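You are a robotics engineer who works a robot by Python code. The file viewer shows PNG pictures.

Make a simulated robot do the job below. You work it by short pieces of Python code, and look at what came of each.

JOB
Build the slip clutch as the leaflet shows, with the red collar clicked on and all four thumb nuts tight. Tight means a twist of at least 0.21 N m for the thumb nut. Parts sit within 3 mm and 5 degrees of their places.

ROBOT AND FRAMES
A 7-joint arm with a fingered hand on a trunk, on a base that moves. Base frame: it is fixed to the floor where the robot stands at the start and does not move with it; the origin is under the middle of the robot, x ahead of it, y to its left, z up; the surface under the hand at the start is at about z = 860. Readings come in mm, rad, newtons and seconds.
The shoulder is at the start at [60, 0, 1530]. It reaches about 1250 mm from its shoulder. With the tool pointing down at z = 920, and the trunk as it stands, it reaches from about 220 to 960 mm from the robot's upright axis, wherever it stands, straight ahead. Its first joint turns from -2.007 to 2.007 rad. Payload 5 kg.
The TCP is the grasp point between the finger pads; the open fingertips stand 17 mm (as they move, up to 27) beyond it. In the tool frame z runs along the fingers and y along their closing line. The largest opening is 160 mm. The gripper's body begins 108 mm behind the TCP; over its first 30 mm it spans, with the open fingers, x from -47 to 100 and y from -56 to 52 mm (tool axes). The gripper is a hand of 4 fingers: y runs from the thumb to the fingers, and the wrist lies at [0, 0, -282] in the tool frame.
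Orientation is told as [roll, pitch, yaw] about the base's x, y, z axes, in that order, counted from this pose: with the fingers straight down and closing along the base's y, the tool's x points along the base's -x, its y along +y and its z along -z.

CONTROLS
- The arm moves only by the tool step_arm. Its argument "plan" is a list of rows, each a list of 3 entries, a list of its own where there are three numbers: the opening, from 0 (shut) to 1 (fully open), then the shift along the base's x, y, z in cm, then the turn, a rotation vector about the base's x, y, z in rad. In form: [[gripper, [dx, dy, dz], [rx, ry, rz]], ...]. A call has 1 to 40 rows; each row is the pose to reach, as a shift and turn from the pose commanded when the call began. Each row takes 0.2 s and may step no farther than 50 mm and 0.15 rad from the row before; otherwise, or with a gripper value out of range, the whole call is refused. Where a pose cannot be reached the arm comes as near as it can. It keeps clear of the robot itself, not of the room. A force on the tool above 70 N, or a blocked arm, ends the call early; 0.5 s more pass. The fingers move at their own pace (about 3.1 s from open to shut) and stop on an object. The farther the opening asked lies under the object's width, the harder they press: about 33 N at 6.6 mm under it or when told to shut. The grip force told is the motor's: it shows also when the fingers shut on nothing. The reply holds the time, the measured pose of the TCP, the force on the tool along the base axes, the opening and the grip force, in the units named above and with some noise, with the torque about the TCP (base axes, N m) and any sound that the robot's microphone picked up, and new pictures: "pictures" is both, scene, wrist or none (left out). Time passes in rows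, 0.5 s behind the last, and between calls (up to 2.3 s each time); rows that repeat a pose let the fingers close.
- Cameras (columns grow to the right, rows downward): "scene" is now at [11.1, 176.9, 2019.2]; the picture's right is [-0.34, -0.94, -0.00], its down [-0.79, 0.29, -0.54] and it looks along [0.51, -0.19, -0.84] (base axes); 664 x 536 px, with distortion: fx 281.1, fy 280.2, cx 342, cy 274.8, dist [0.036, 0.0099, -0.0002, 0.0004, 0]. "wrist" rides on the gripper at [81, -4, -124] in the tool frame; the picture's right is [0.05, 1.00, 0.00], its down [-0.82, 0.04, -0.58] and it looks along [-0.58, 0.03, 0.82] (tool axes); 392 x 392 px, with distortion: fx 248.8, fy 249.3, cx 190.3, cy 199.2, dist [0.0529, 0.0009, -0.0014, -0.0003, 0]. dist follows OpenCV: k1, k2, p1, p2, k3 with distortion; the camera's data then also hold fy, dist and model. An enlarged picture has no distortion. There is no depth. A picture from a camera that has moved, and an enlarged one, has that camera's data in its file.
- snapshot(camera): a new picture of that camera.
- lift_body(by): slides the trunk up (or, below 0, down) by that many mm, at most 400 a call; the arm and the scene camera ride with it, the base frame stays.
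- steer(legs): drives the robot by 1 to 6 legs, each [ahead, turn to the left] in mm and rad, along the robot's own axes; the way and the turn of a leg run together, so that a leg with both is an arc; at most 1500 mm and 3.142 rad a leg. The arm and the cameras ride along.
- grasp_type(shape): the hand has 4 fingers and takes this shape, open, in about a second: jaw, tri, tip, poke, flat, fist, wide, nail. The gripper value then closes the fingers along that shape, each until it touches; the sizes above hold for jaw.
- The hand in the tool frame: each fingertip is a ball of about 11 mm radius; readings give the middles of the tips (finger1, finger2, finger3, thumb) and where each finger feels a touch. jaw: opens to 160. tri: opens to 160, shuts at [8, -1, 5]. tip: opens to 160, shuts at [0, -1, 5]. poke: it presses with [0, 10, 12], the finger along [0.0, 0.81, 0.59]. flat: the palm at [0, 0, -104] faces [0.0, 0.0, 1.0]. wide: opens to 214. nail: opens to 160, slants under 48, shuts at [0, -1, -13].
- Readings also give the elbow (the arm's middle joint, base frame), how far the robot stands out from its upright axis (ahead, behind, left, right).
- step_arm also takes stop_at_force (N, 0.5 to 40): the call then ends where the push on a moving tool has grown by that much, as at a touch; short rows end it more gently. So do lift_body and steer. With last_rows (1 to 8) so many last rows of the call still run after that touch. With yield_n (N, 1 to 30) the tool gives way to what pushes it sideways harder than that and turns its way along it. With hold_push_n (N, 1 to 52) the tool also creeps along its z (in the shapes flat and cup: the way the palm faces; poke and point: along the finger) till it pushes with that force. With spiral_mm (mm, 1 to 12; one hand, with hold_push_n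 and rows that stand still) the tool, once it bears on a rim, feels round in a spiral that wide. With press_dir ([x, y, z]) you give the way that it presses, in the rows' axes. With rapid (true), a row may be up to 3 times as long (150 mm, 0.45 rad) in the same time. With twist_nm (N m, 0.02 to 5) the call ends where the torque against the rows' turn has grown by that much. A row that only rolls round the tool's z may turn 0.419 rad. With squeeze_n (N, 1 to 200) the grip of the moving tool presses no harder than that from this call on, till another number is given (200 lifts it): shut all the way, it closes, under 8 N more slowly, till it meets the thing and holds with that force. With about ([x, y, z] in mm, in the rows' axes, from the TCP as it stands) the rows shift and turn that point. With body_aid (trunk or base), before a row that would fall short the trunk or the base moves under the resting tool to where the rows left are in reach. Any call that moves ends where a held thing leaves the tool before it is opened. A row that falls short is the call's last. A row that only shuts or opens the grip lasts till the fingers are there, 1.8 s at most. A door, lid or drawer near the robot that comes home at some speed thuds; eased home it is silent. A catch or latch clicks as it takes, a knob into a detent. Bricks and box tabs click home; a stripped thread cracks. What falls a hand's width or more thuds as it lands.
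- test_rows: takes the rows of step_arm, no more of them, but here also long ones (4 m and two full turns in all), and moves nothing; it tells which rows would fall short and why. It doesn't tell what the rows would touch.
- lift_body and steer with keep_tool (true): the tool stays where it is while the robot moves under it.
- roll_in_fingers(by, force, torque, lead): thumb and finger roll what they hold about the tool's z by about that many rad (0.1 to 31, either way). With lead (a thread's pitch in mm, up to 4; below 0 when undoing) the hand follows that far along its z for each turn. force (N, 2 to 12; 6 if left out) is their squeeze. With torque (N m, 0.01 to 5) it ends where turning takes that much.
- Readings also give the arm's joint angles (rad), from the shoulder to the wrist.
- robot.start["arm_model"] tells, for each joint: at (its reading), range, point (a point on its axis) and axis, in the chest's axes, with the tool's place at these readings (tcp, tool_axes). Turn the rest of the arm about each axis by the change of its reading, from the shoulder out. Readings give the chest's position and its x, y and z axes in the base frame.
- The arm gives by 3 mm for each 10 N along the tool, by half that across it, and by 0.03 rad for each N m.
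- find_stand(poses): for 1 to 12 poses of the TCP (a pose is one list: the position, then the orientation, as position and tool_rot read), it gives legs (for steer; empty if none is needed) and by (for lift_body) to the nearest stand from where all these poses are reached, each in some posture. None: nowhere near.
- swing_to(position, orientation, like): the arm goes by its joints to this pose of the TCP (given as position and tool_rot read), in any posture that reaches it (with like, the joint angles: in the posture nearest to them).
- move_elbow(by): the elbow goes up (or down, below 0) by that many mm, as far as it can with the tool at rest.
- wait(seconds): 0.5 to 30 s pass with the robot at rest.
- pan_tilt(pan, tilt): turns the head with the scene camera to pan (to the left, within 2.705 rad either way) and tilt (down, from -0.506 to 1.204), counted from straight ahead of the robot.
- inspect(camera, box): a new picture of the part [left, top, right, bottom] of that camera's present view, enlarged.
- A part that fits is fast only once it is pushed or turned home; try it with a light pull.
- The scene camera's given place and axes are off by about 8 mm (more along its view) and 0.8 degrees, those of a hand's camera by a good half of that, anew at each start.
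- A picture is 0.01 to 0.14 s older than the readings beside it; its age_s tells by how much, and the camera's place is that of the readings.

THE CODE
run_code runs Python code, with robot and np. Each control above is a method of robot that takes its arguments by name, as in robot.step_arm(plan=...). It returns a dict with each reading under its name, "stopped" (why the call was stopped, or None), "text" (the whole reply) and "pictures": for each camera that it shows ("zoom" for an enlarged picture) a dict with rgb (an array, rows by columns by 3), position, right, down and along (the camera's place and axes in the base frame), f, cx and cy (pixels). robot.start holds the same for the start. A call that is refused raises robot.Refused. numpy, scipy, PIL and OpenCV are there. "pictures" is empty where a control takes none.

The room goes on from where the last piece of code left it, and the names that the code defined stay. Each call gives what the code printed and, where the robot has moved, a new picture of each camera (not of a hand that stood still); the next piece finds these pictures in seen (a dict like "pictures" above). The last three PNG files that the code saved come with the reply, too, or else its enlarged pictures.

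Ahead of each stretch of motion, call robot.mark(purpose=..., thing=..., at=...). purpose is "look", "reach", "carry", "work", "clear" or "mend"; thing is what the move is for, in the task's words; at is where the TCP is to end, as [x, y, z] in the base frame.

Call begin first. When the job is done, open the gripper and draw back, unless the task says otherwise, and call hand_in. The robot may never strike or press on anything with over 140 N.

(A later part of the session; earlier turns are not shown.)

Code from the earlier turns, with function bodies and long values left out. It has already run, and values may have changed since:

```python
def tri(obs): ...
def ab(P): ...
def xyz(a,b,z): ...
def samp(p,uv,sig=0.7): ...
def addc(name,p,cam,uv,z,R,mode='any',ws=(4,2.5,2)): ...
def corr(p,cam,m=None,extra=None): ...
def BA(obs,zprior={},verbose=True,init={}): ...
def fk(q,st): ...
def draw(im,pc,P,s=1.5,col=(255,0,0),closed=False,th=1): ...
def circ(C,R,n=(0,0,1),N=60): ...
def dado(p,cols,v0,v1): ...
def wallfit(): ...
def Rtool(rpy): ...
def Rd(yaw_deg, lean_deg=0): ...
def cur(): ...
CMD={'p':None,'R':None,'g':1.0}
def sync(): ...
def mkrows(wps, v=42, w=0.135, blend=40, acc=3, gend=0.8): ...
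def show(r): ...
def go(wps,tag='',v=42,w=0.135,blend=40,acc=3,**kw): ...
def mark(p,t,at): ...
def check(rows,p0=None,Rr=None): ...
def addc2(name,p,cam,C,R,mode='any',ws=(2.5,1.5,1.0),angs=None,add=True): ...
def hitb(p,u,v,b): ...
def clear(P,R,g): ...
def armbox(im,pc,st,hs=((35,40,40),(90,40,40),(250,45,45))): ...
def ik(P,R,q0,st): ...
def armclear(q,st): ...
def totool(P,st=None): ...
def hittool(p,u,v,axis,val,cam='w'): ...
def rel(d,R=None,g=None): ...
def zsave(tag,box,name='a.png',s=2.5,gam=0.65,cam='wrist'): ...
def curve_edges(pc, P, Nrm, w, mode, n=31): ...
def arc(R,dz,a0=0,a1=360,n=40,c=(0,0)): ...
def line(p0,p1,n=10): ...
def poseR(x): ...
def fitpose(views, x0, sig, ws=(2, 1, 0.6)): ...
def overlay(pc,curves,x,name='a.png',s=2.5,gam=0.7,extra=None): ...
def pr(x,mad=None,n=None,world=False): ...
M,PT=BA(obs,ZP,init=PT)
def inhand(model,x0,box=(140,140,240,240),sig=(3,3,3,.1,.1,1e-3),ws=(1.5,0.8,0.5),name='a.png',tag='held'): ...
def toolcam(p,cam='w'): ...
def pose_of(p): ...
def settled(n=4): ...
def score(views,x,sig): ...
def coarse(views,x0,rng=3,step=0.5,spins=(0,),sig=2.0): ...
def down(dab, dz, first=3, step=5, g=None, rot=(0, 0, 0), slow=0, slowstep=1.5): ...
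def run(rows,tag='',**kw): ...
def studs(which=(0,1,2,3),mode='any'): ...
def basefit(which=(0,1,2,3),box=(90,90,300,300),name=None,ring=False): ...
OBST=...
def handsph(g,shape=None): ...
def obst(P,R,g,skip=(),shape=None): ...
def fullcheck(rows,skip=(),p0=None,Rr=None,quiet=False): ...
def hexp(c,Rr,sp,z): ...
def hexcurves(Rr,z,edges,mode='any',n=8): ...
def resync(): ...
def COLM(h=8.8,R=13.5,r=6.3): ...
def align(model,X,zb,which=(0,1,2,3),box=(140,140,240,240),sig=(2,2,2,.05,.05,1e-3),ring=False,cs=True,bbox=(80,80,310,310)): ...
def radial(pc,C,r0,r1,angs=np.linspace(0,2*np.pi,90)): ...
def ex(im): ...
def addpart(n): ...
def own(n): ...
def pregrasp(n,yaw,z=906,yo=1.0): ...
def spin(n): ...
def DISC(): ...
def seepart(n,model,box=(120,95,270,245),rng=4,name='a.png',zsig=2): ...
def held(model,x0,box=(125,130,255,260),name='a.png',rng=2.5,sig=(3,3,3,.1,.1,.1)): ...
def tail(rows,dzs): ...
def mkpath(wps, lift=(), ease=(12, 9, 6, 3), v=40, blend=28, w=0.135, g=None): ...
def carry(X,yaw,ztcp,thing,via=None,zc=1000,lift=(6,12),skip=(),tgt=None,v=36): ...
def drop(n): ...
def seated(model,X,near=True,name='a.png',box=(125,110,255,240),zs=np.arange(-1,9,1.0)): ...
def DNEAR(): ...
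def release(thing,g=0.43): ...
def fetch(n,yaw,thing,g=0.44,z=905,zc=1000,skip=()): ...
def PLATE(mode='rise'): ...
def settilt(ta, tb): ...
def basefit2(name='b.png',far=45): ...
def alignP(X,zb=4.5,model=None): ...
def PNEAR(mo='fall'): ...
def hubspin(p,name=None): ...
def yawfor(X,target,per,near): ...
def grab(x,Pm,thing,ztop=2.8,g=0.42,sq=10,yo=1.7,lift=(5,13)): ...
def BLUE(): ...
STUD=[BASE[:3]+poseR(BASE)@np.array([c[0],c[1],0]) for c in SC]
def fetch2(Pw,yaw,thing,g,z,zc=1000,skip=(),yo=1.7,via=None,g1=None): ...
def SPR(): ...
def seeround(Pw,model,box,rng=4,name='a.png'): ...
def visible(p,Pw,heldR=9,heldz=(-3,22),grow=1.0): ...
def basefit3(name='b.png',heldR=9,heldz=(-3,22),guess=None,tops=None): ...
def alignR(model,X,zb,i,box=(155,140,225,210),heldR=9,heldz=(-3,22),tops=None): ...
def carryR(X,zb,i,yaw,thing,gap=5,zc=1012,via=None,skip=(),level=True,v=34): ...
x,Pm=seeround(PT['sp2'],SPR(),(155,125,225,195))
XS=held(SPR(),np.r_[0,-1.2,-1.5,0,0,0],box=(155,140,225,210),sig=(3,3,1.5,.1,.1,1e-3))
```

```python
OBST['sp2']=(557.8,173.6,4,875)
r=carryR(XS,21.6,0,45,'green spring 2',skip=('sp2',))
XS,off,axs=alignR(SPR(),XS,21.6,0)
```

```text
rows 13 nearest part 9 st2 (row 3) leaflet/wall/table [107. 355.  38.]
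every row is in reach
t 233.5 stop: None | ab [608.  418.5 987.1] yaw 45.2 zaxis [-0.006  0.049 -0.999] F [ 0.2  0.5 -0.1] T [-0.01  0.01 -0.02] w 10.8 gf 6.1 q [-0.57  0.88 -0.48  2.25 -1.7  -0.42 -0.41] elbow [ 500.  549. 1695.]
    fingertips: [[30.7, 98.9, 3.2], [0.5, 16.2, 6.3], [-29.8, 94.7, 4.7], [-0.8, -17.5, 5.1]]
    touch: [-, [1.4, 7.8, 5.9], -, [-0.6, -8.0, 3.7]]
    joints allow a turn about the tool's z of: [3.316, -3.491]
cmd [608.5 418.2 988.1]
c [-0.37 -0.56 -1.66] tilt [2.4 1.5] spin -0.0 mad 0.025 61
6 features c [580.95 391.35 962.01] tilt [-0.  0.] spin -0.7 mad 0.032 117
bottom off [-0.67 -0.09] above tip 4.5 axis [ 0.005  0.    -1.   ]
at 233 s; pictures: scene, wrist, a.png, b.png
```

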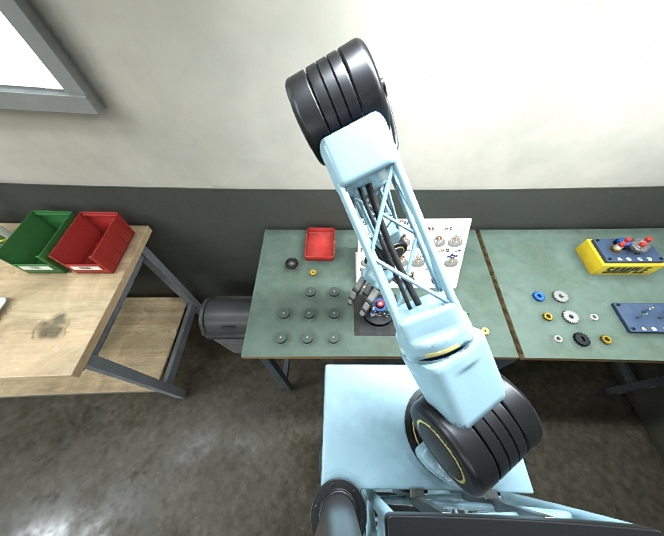

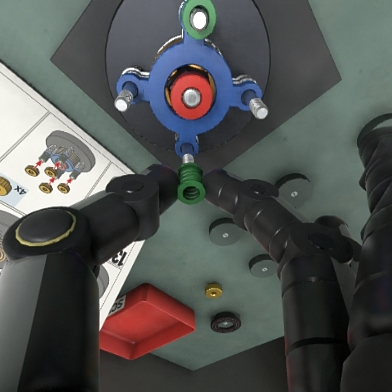

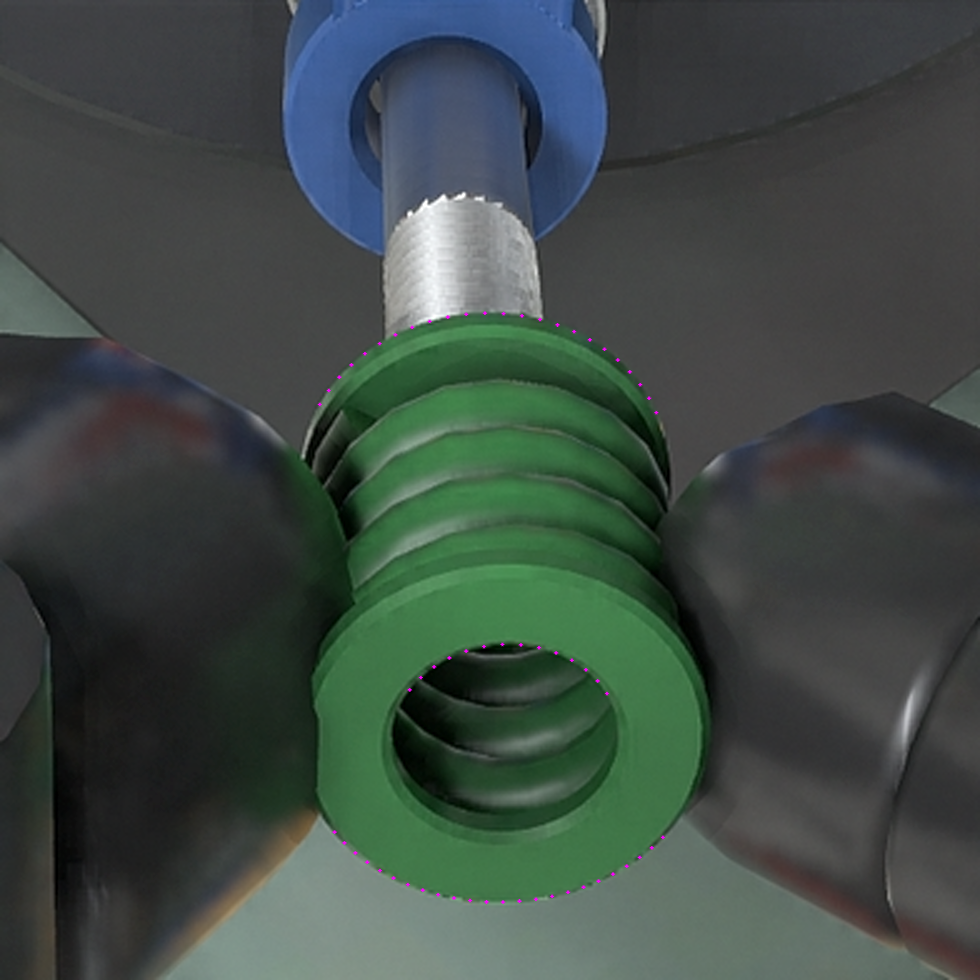

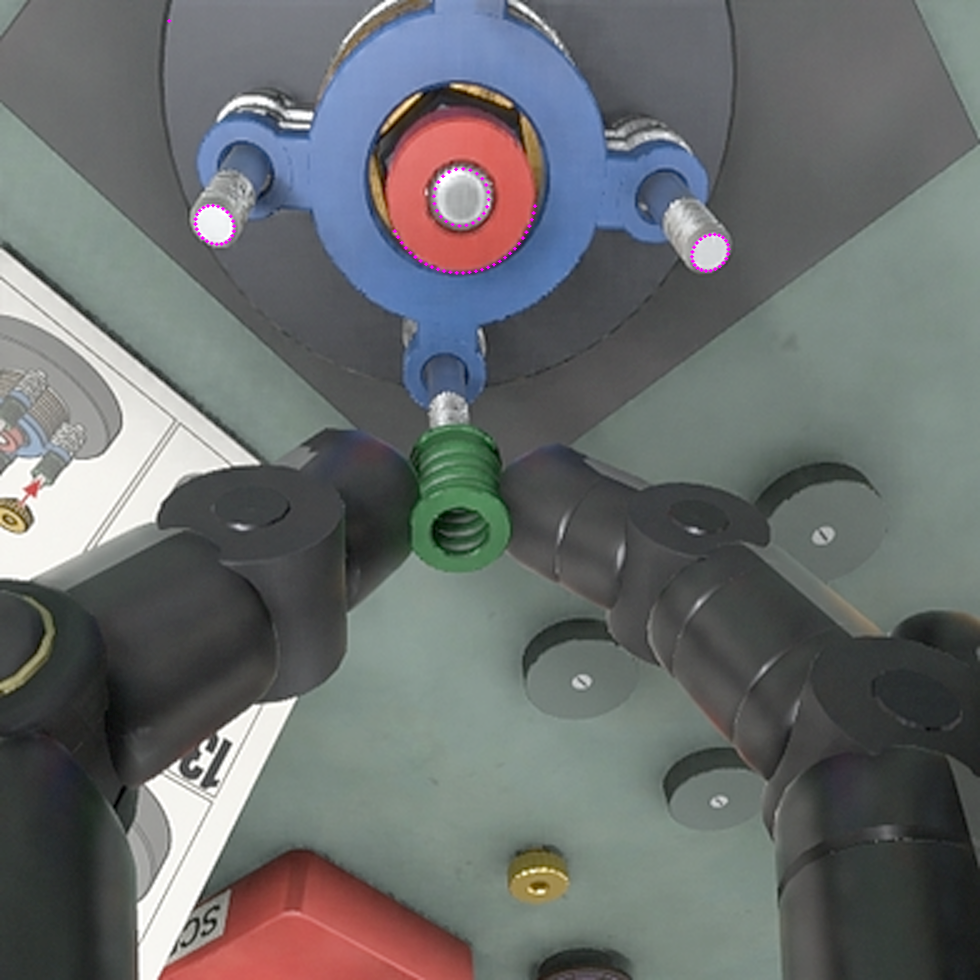

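```python
def seat_spring(thing,off,k=0.7):
    p=ab(CMD['p']);d=(-k*off[0],-k*off[1]);dz=off[2]+33.1
    mark('carry',thing,xyz(p[0]+d[0],p[1]+d[1],p[2]-dz))
    r=run(down(d,dz,first=1.5,step=4),thing+' down',stop_at_force=4)
    zsave('on',(150,135,230,225),'a.png');return r
r=seat_spring('green spring 2',off)
```

```text
t 235.8 stop: None | ab [609.7 418.4 949.8] yaw 45.1 zaxis [-0.006  0.047 -0.999] F [-0.   0.7  0.4] T [ 0.01  0.03 -0.02] w 10.9 gf 5.9 q [-0.53  0.96 -0.43  2.22 -1.57 -0.4  -0.52] elbow [ 525.  544. 1664.]
    fingertips: [[30.7, 98.9, 3.2], [0.5, 16.2, 6.3], [-29.8, 94.7, 4.7], [-0.8, -17.5, 5.1]]
    touch: [-, [0.8, 8.5, 5.8], -, [-0.7, -8.2, 4.5]]
    joints allow a turn about the tool's z of: [3.491, -3.491]
at 236 s; pictures: scene, wrist, a.png
```

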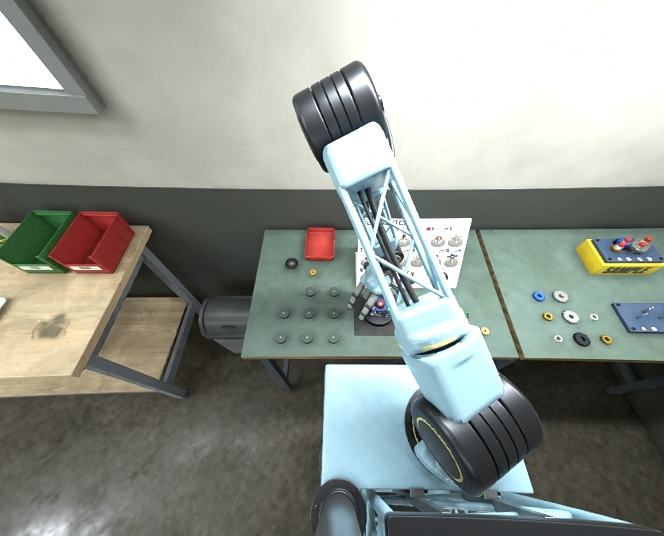

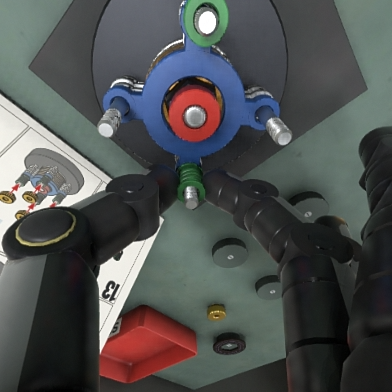

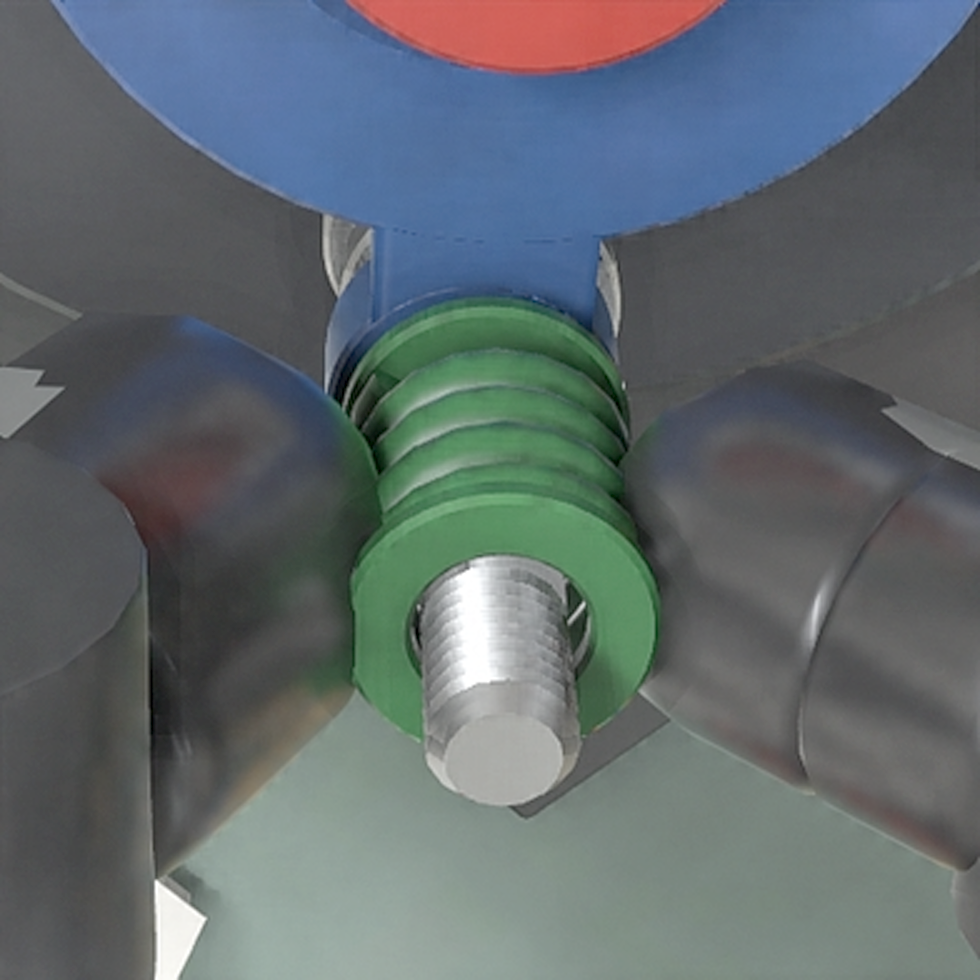

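```python
r=release('green spring 2',g=0.17)
zsave('rel',(140,125,240,235),'a.png')
for n in ['handpts','hand','HP','fingers']:
    if n in globals(): print(n)
```

```text
t 237.5 stop: None | ab [609.7 418.6 950.1] yaw 45.1 zaxis [-0.004  0.049 -0.999] F [-0.4 -0.4  0. ] T [ 0.   -0.02  0.02] w 24.3 gf 0.2 q [-0.53  0.96 -0.43  2.22 -1.57 -0.4  -0.53] elbow [ 525.  544. 1664.]
    mean force: [0.01, 0.08, 0.04]
    fingertips: [[30.4, 123.9, -13.7], [0.3, 23.9, 7.7], [-29.8, 122.6, -13.5], [-0.2, -26.1, 3.6]]
    joints allow a turn about the tool's z of: [3.491, -3.491]
at 238 s; pictures: scene, wrist, a.png
```

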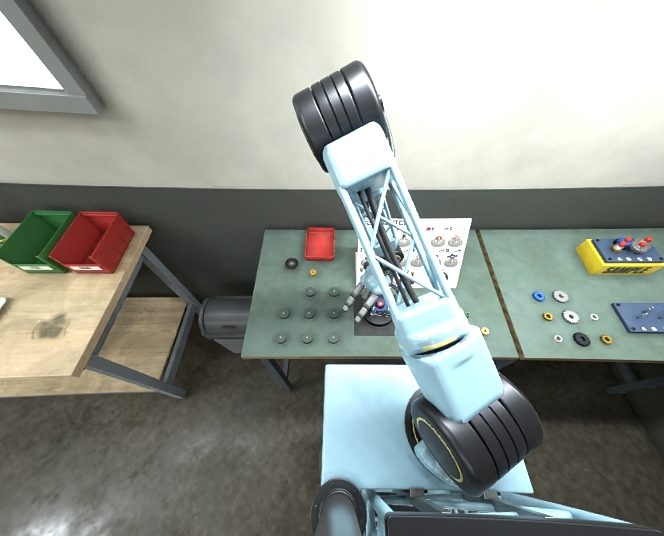

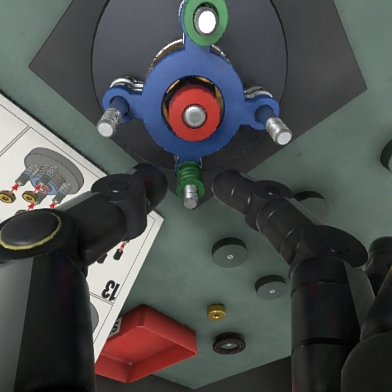

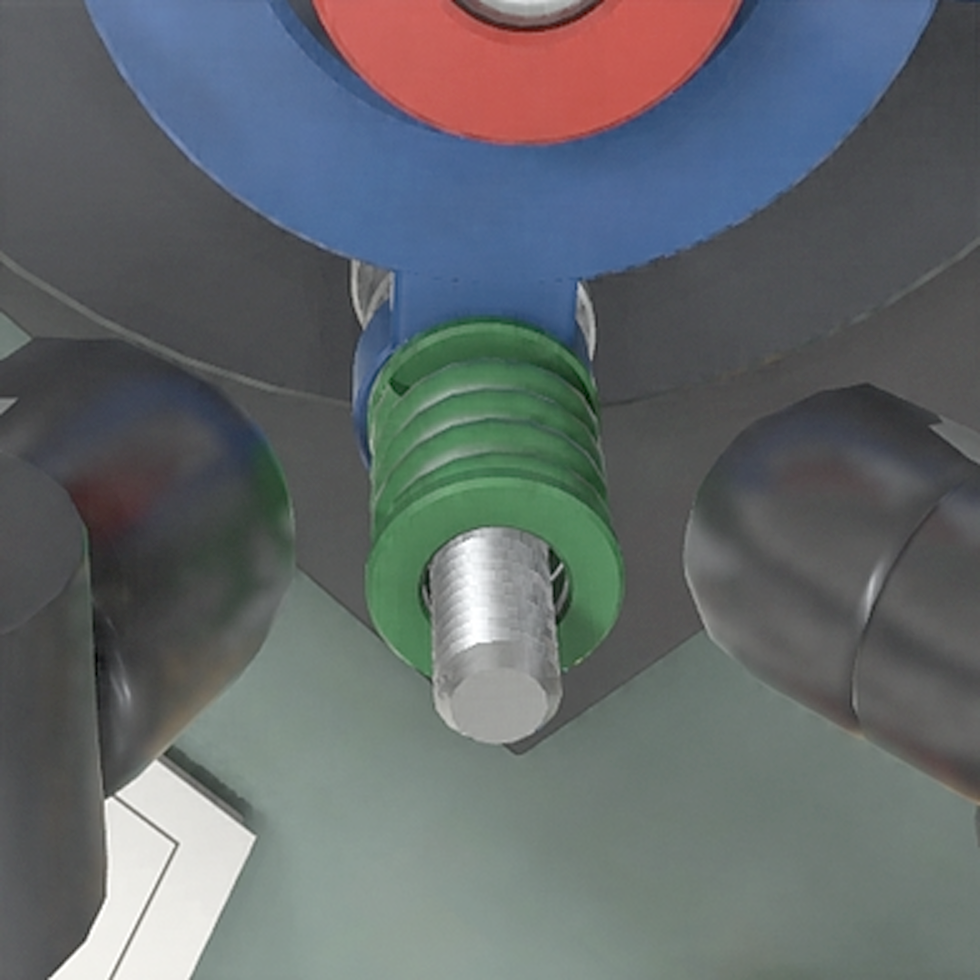

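```python
for i in (0,2): a,b,_,_=OBST['st%d'%i]; OBST['spr%d'%i]=(a,b,8.6,951.5)
OBST['sp2']=(558.3,173.8,4,875)
for yaw in (60,75,90,105,120,135):
    R=Rd(yaw);o=[]
    for i in (1,3):
        P=STUD[i]+R@np.array([0,1.2,0]);P[2]=950
        o.append([ '%.0f %s'%obst(P,R,g,('st%d'%i,)) for g in (0.08,0.17)])
    for n in ('sp3','sp4'):
        P=PT[n]+R@np.array([0,1.2,0]);P[2]=884.5
        o.append([ '%.0f %s'%obst(P,R,g,(n,'sp3')) for g in (0.08,0.17)])
    print(yaw,o)
```

```text
60 [['-2 hubin', '-6 hubin'], ['-4 hubin', '-8 hubin'], ['2 nut2', '2 nut2'], ['-4 nut2', '-4 nut2']]
75 [['0 hubin', '-3 hubin'], ['-1 hubin', '-5 hubin'], ['5 nut2', '5 nut2'], ['0 nut2', '0 nut2']]
90 [['4 hubin', '3 hubin'], ['2 hubin', '1 hubin'], ['4 nut2', '4 nut2'], ['18 nut1', '18 nut1']]
105 [['5 stack', '5 stack'], ['4 stack', '4 stack'], ['3 nut2', '3 nut2'], ['1 nut1', '1 nut1']]
120 [['7 stack', '9 stack'], ['6 stack', '7 stack'], ['18 nut2', '18 nut2'], ['0 nut1', '0 nut1']]
135 [['8 stack', '11 stack'], ['9 stack', '11 stack'], ['6 nut1', '6 nut1'], ['3 nut1', '3 nut1']]
at 238 s; pictures: none, as the robot has not moved
```

```python
r=fetch2(PT['sp4'],90,'green spring 3',0.2,912,zc=1006,skip=('sp4','stack','base','st0','spr0','hubin','shaft'))
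x,Pm=seeround(PT['sp4'],SPR(),(155,125,225,195))
```

```text
rows 18 nearest part 25 st1 (row 0) leaflet/wall/table [ 92. 355.  35.]
every row is in reach
t 241.6 stop: None | ab [555.5  44.6 911.2] yaw 90.2 zaxis [ 0.003  0.008 -1.   ] F [-0.2 -0.9 -1.1] T [-0.03  0.03  0.02] w 28.5 gf 0.0 q [ 0.17  1.09 -0.51  2.09 -1.63 -0.45 -1.95] elbow [ 589.  245. 1607.]
    fingertips: [[29.9, 123.7, -14.6], [-0.3, 25.5, 7.0], [-30.1, 123.5, -14.8], [-0.1, -29.4, 3.6]]
    joints allow a turn about the tool's z of: [4.887, -2.094]
cmd [555.1  43.6 912. ]
c [-1.12 -2.51 25.49] tilt [-0.1  0.4] spin 0.0 mad 0.037 62
world [558.   44.7 885.9] tcp [555.4  43.4 911.3]
at 242 s; pictures: scene, wrist, a.png
```

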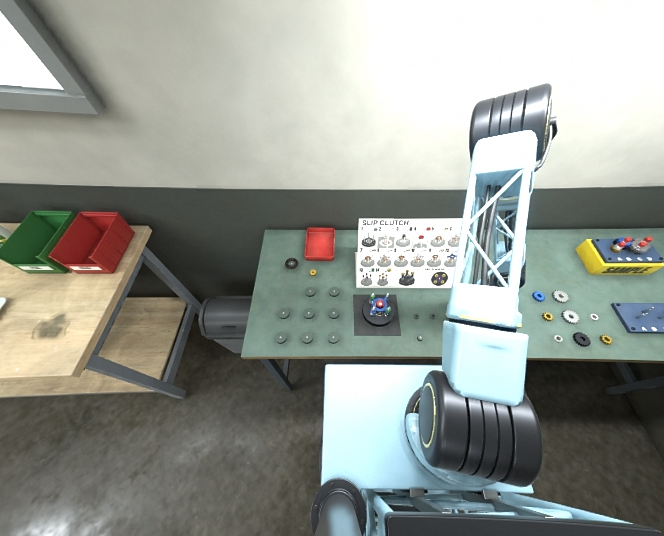

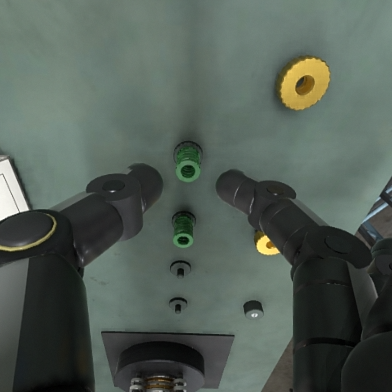

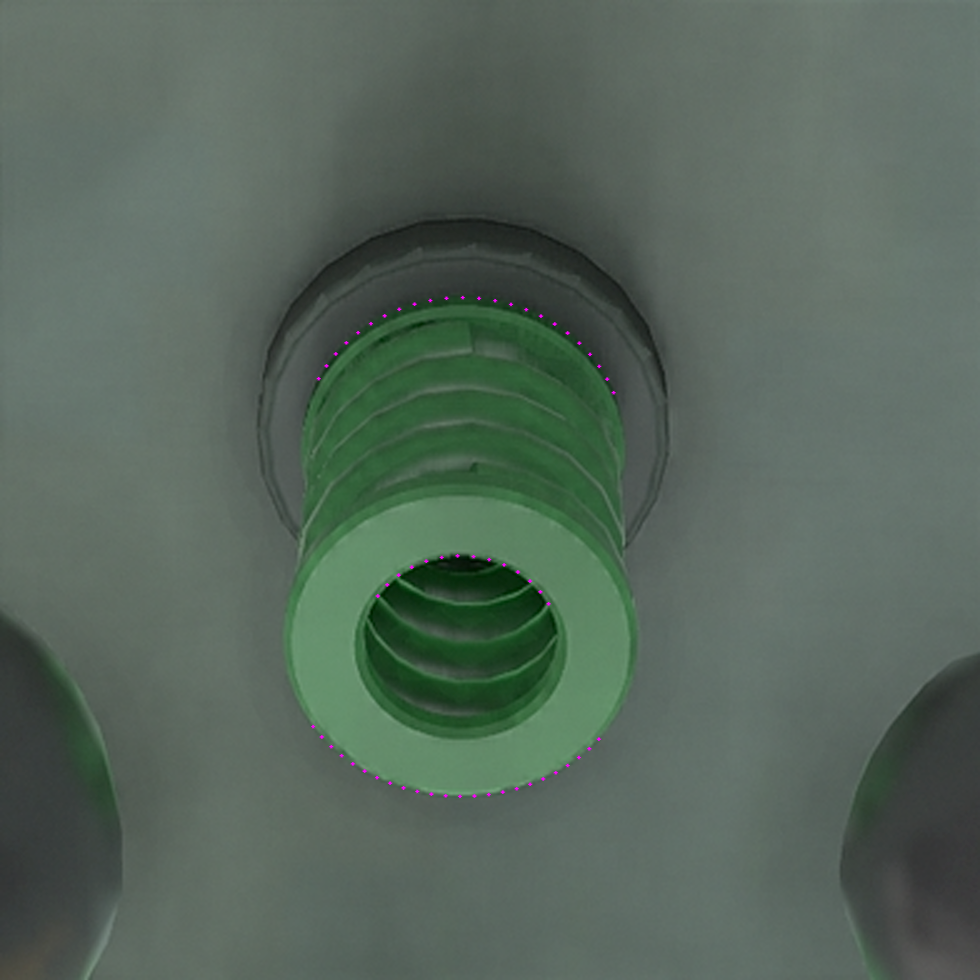

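```python
zsave('n1_a',(265,45,340,120),'c.png')
r=grab(x,Pm,'green spring 3',ztop=-1.2,g=0.17,sq=6,yo=1.2,lift=(5,13,23))
XS=held(SPR(),np.r_[0,-1.2,-1.5,0,0,0],box=(155,140,225,210),sig=(3,3,1.5,.1,.1,1e-3))
```

```text
to [556.6  45.1 885.1]
t 244.9 stop: None | ab [556.9  45.7 907.4] yaw 90.0 zaxis [ 0.002  0.005 -1.   ] F [-0.8  0.8  0.7] T [0. 0. 0.] w 10.2 gf 6.3 q [ 0.17  1.09 -0.5   2.08 -1.62 -0.45 -1.95] elbow [ 591.  247. 1605.]
    fingertips: [[30.7, 96.6, 2.9], [0.1, 15.0, 7.6], [-29.8, 95.2, 4.4], [-0.1, -18.7, 5.1]]
    touch: [-, [-0.5, 6.7, 6.5], -, [0.0, -7.7, 3.6]]
    joints allow a turn about the tool's z of: [4.887, -2.094]
c [ 0.77 -1.25 -2.29] tilt [0.9 0.8] spin -0.0 mad 0.023 62
at 245 s; pictures: scene, wrist, c.png, a.png
```

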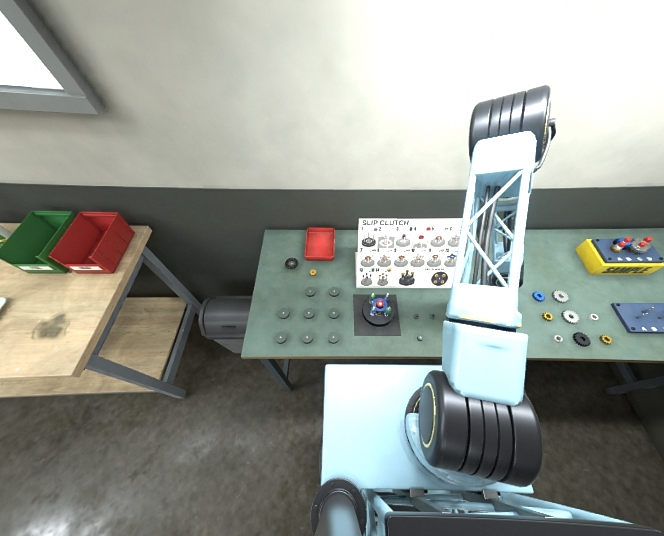

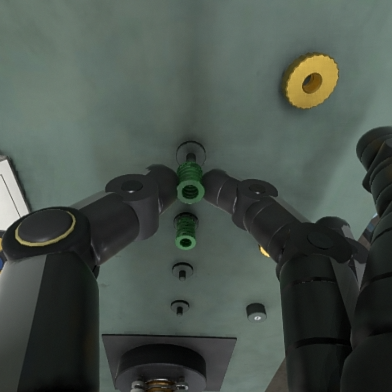

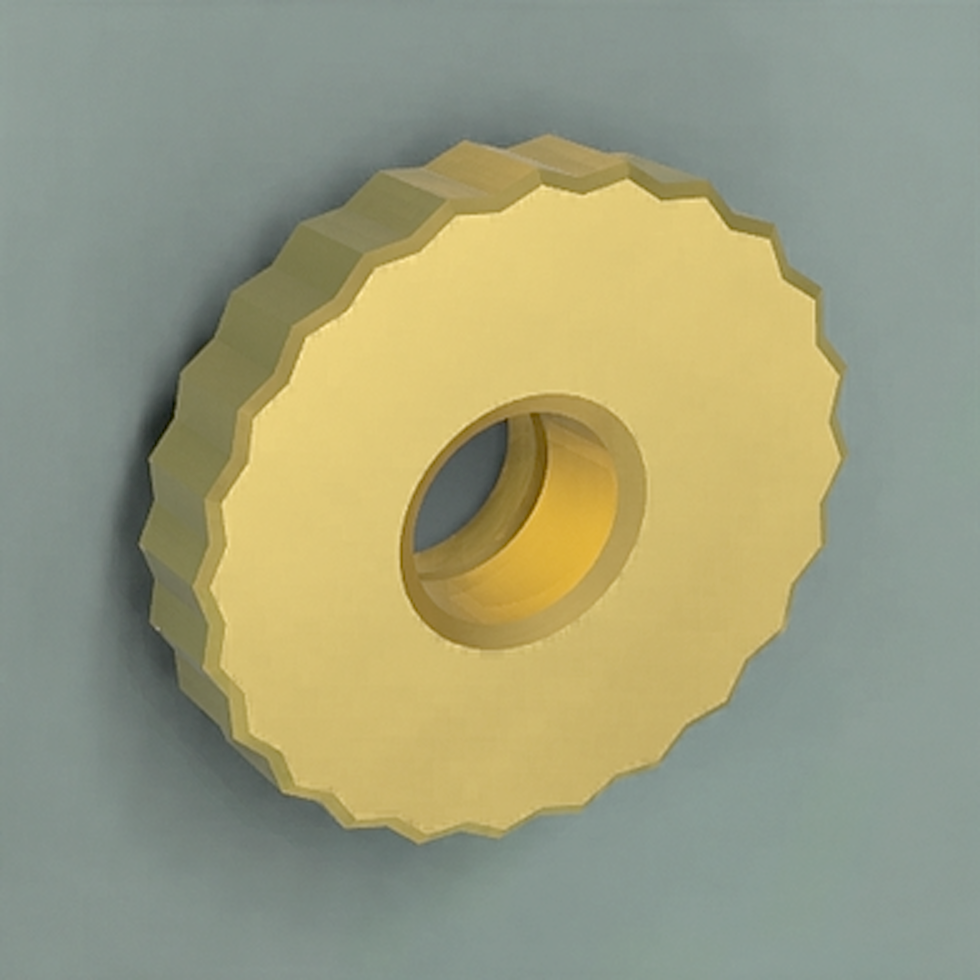

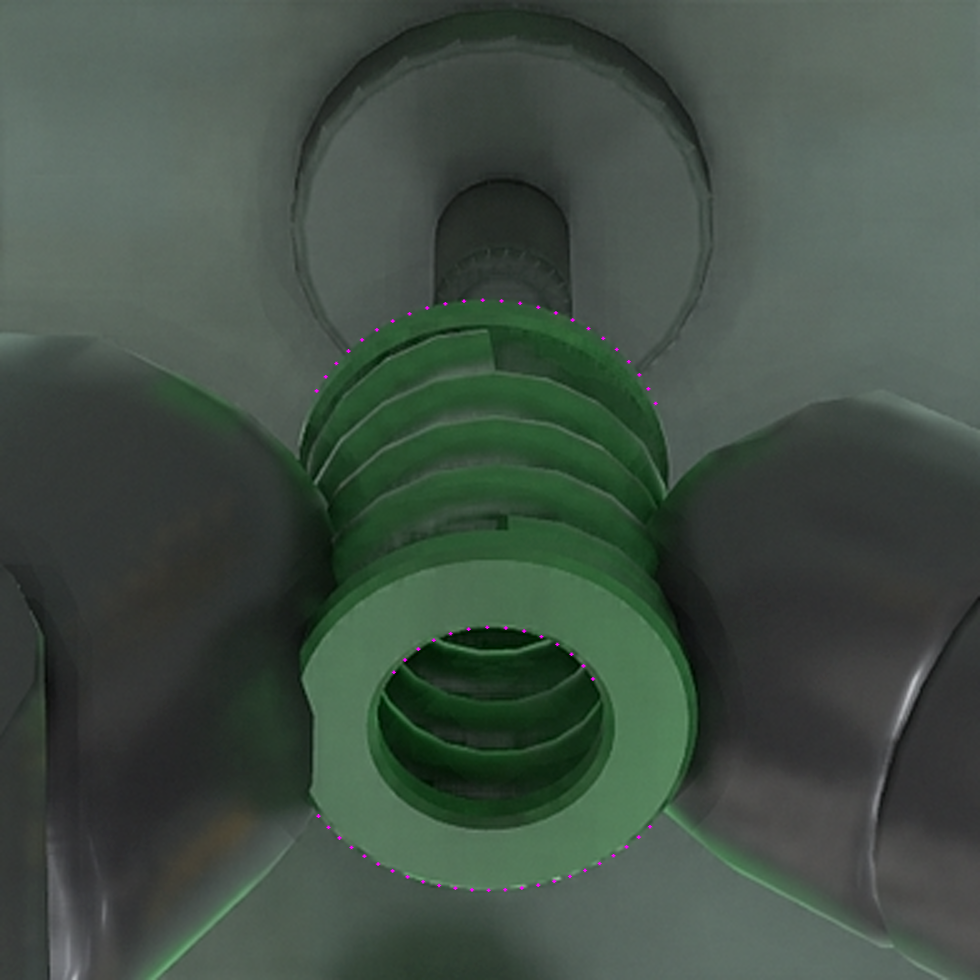

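```python
zsave('n1_b',(272,42,347,117),'c.png')
OBST['sp4']=(557.5,44.3,4,875)
r=carryR(XS,21.6,1,120,'green spring 3',skip=('sp4',))
XS,off,axs=alignR(SPR(),XS,21.6,1)
```

```text
rows 15 nearest part 11 st1 (row 14) leaflet/wall/table [ 98. 353.  37.]
every row is in reach
t 248.3 stop: None | ab [605.6 361.  985.7] yaw 120.0 zaxis [-0.018  0.008 -1.   ] F [0.3 0.4 0.4] T [-0.03 -0.03 -0.03] w 10.2 gf 6.3 q [-0.4   0.86 -0.4   2.25 -1.83 -0.33 -1.71] elbow [ 521.  487. 1705.]
    fingertips: [[29.1, 94.7, 4.2], [0.1, 15.0, 7.6], [-29.8, 95.2, 4.7], [-0.1, -18.7, 5.1]]
    touch: [-, [0.0, 6.8, 6.3], -, [-0.7, -8.7, 4.0]]
    joints allow a turn about the tool's z of: [4.712, -2.094]
cmd [606.9 361.6 987.2]
c [ 0.66 -1.27 -2.04] tilt [1.1 0.8] spin -0.0 mad 0.017 62
3 features c [581.35 391.34 962.42] tilt [-0.  0.] spin -0.8 mad 0.034 60
bottom off [-1.14 -0.93] above tip 3.9 axis [ 0.004  0.006 -1.   ]
at 248 s; pictures: scene, wrist, c.png, a.png, b.png
```

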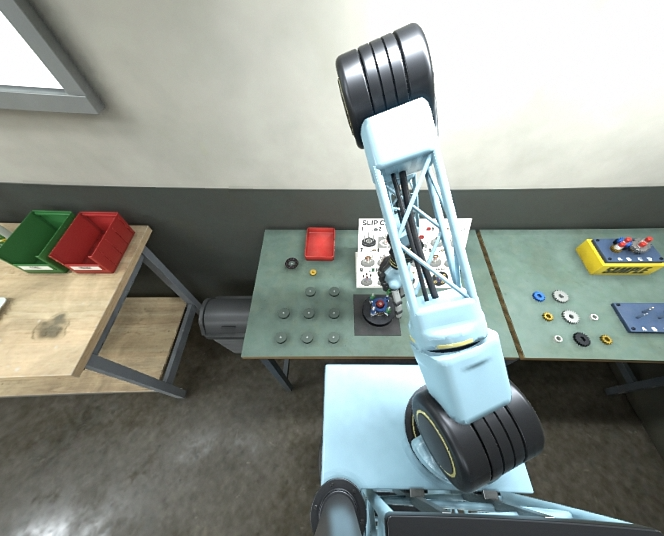

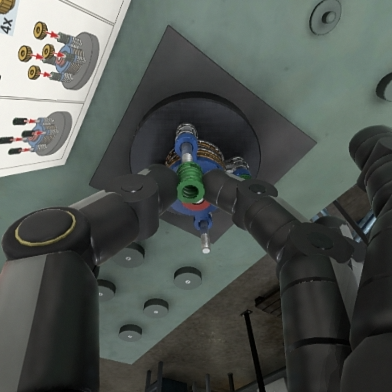

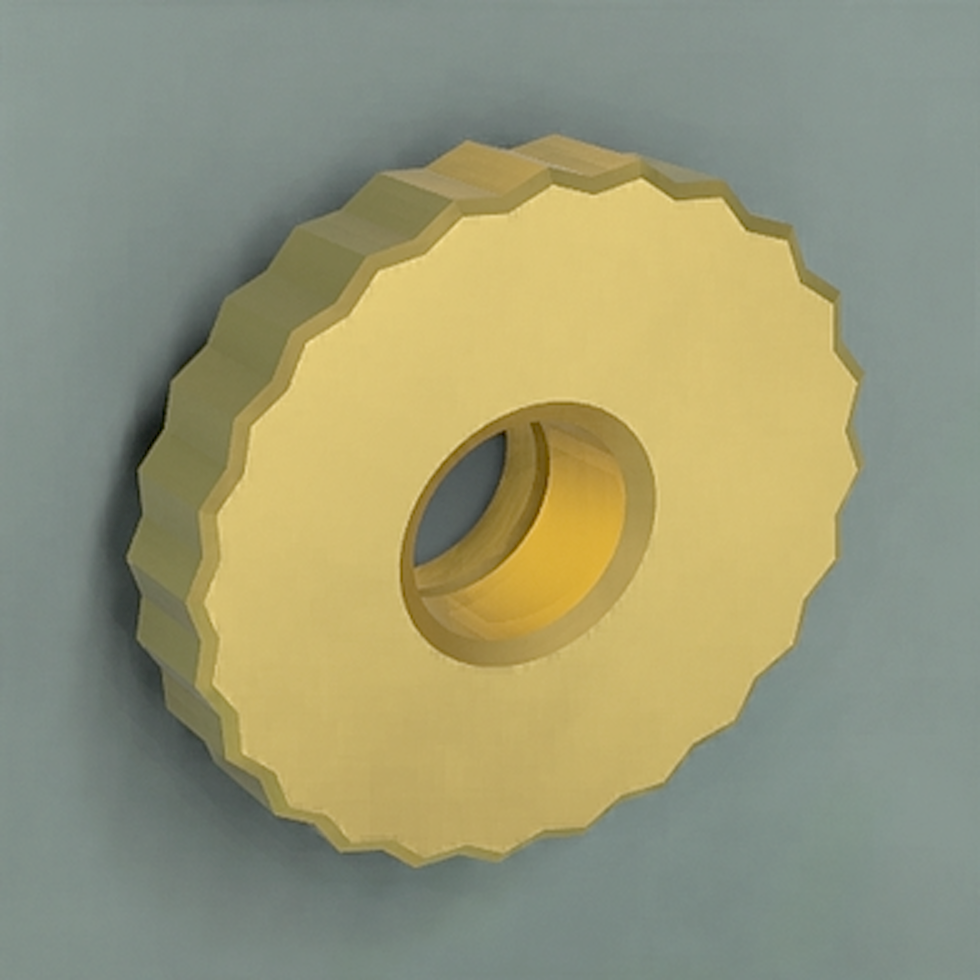

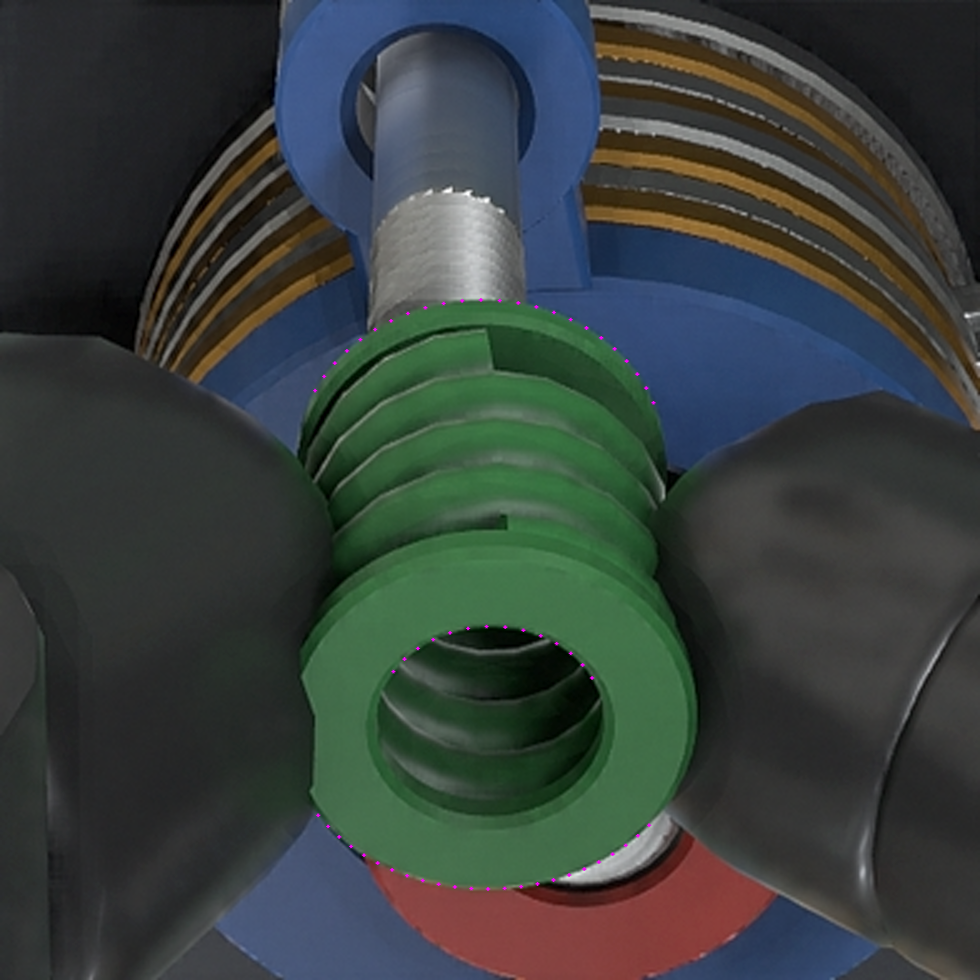

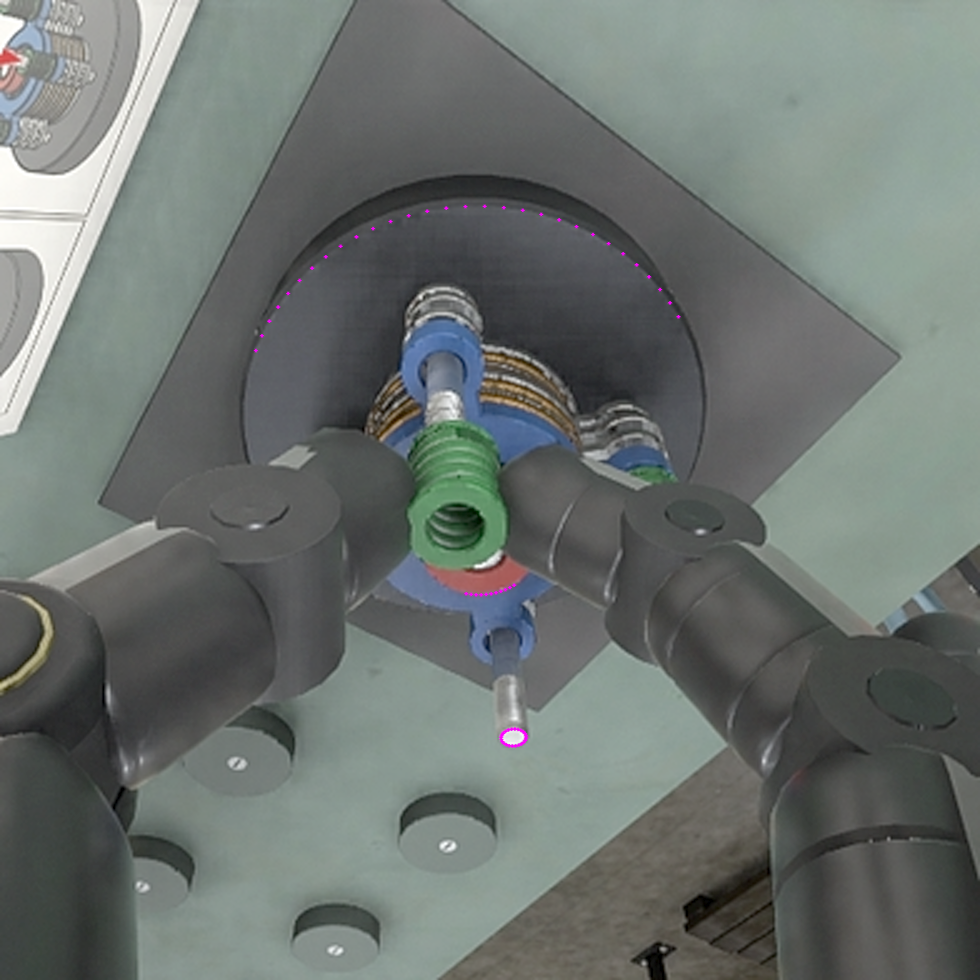

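```python
r=seat_spring('green spring 3',off,k=0.9)
```

```text
t 250.8 stop: None | ab [607.2 364.  949.4] yaw 120.1 zaxis [-0.02   0.008 -1.   ] F [0.1 0.1 0.3] T [0.   0.   0.04] w 10.2 gf 5.8 q [-0.35  0.93 -0.34  2.22 -1.7  -0.28 -1.84] elbow [ 546.  475. 1676.]
    fingertips: [[29.1, 94.7, 4.2], [0.1, 15.0, 7.6], [-29.8, 95.2, 4.7], [-0.1, -18.7, 5.1]]
    touch: [-, [0.5, 7.2, 6.4], -, [-0.5, -7.6, 4.3]]
    joints allow a turn about the tool's z of: [4.887, -2.094]
at 251 s; pictures: scene, wrist, a.png
```

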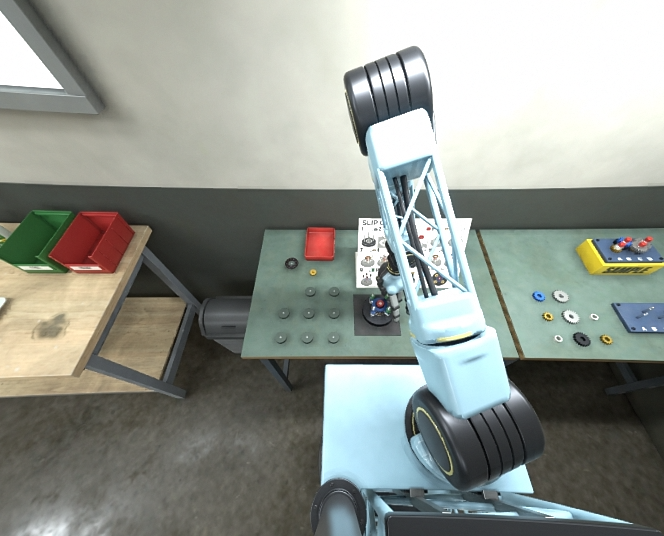

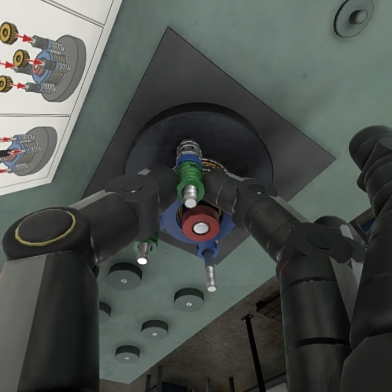

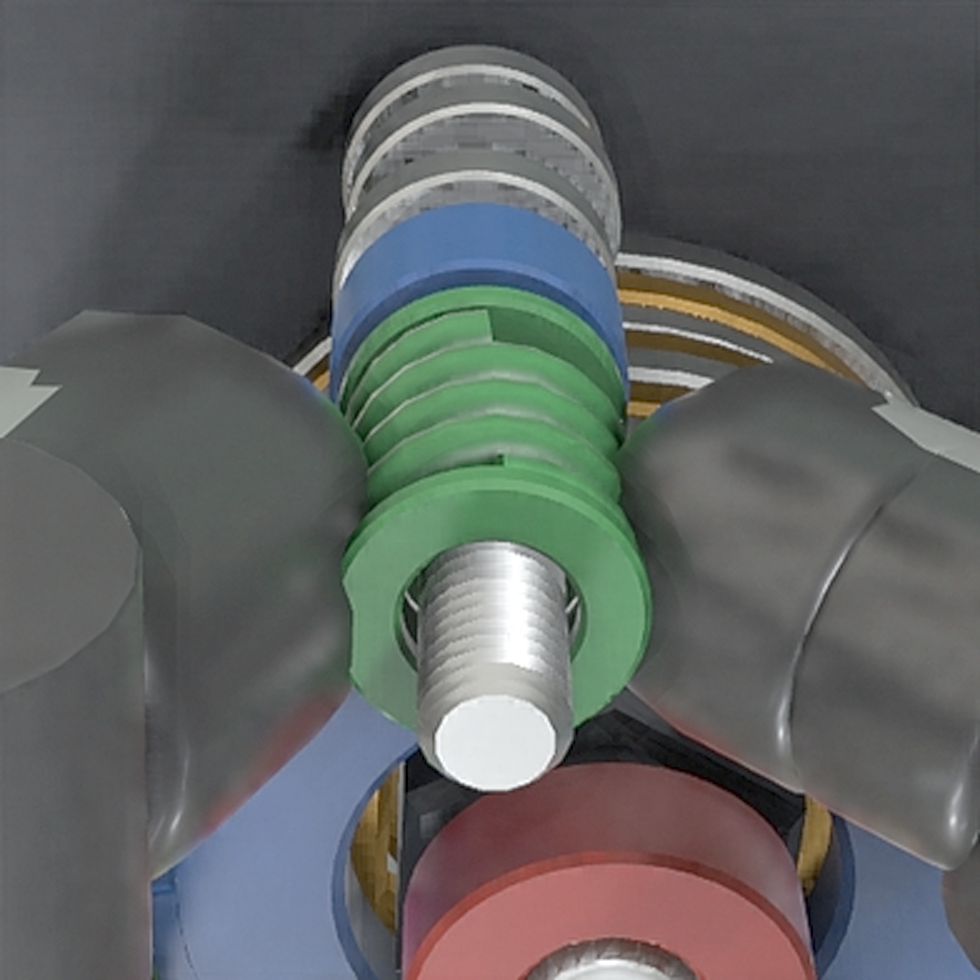

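```python
r=release('green spring 3',g=0.17)
a,b,_,_=OBST['st1']; OBST['spr1']=(a,b,8.6,951.5)
zsave('lf14',(0,10,100,110),'c.png')
r=fetch2(PT['sp3'],120,'green spring 4',0.2,912,zc=1003,skip=('sp3','stack','base','st1','spr1','hubin','shaft'))
x,Pm=seeround(PT['sp3'],SPR(),(155,125,225,195))
```

```text
t 252.5 stop: None | ab [607.3 364.1 949.5] yaw 120.2 zaxis [-0.021  0.011 -1.   ] F [0.4 0.4 0.9] T [0.02 0.02 0.  ] w 26.0 gf 0.1 q [-0.35  0.93 -0.34  2.22 -1.7  -0.28 -1.84] elbow [ 545.  474. 1674.]
    mean force: [0.12, 0.06, 0.02]
    fingertips: [[30.4, 124.5, -13.5], [0.4, 23.6, 6.5], [-29.6, 122.5, -13.4], [0.0, -26.1, 4.4]]
    joints allow a turn about the tool's z of: [4.887, -2.094]
rows 15 nearest part 19 spr2 (row 0) leaflet/wall/table [ 89. 352.  35.]
every row is in reach
t 255.9 stop: None | ab [555.4 107.9 910.7] yaw 120.3 zaxis [-0.001  0.005 -1.   ] F [ 0.5 -0.2  0.3] T [-0.03  0.01 -0.02] w 30.5 gf 0.1 q [ 0.16  1.03 -0.38  2.17 -1.51 -0.33 -2.54] elbow [ 576.  257. 1631.]
    fingertips: [[30.4, 124.5, -13.5], [0.1, 25.9, 5.9], [-30.1, 124.9, -14.4], [-0.4, -28.2, 2.9]]
    joints allow a turn about the tool's z of: [6.283, -0.524]
cmd [556.  107.9 912. ]
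c [-0.4  -3.7  25.15] tilt [0.  0.3] spin 0.0 mad 0.031 62
world [558.4 109.4 885.8] tcp [555.4 107.1 910.9]
at 256 s; pictures: scene, wrist, c.png, a.png
```

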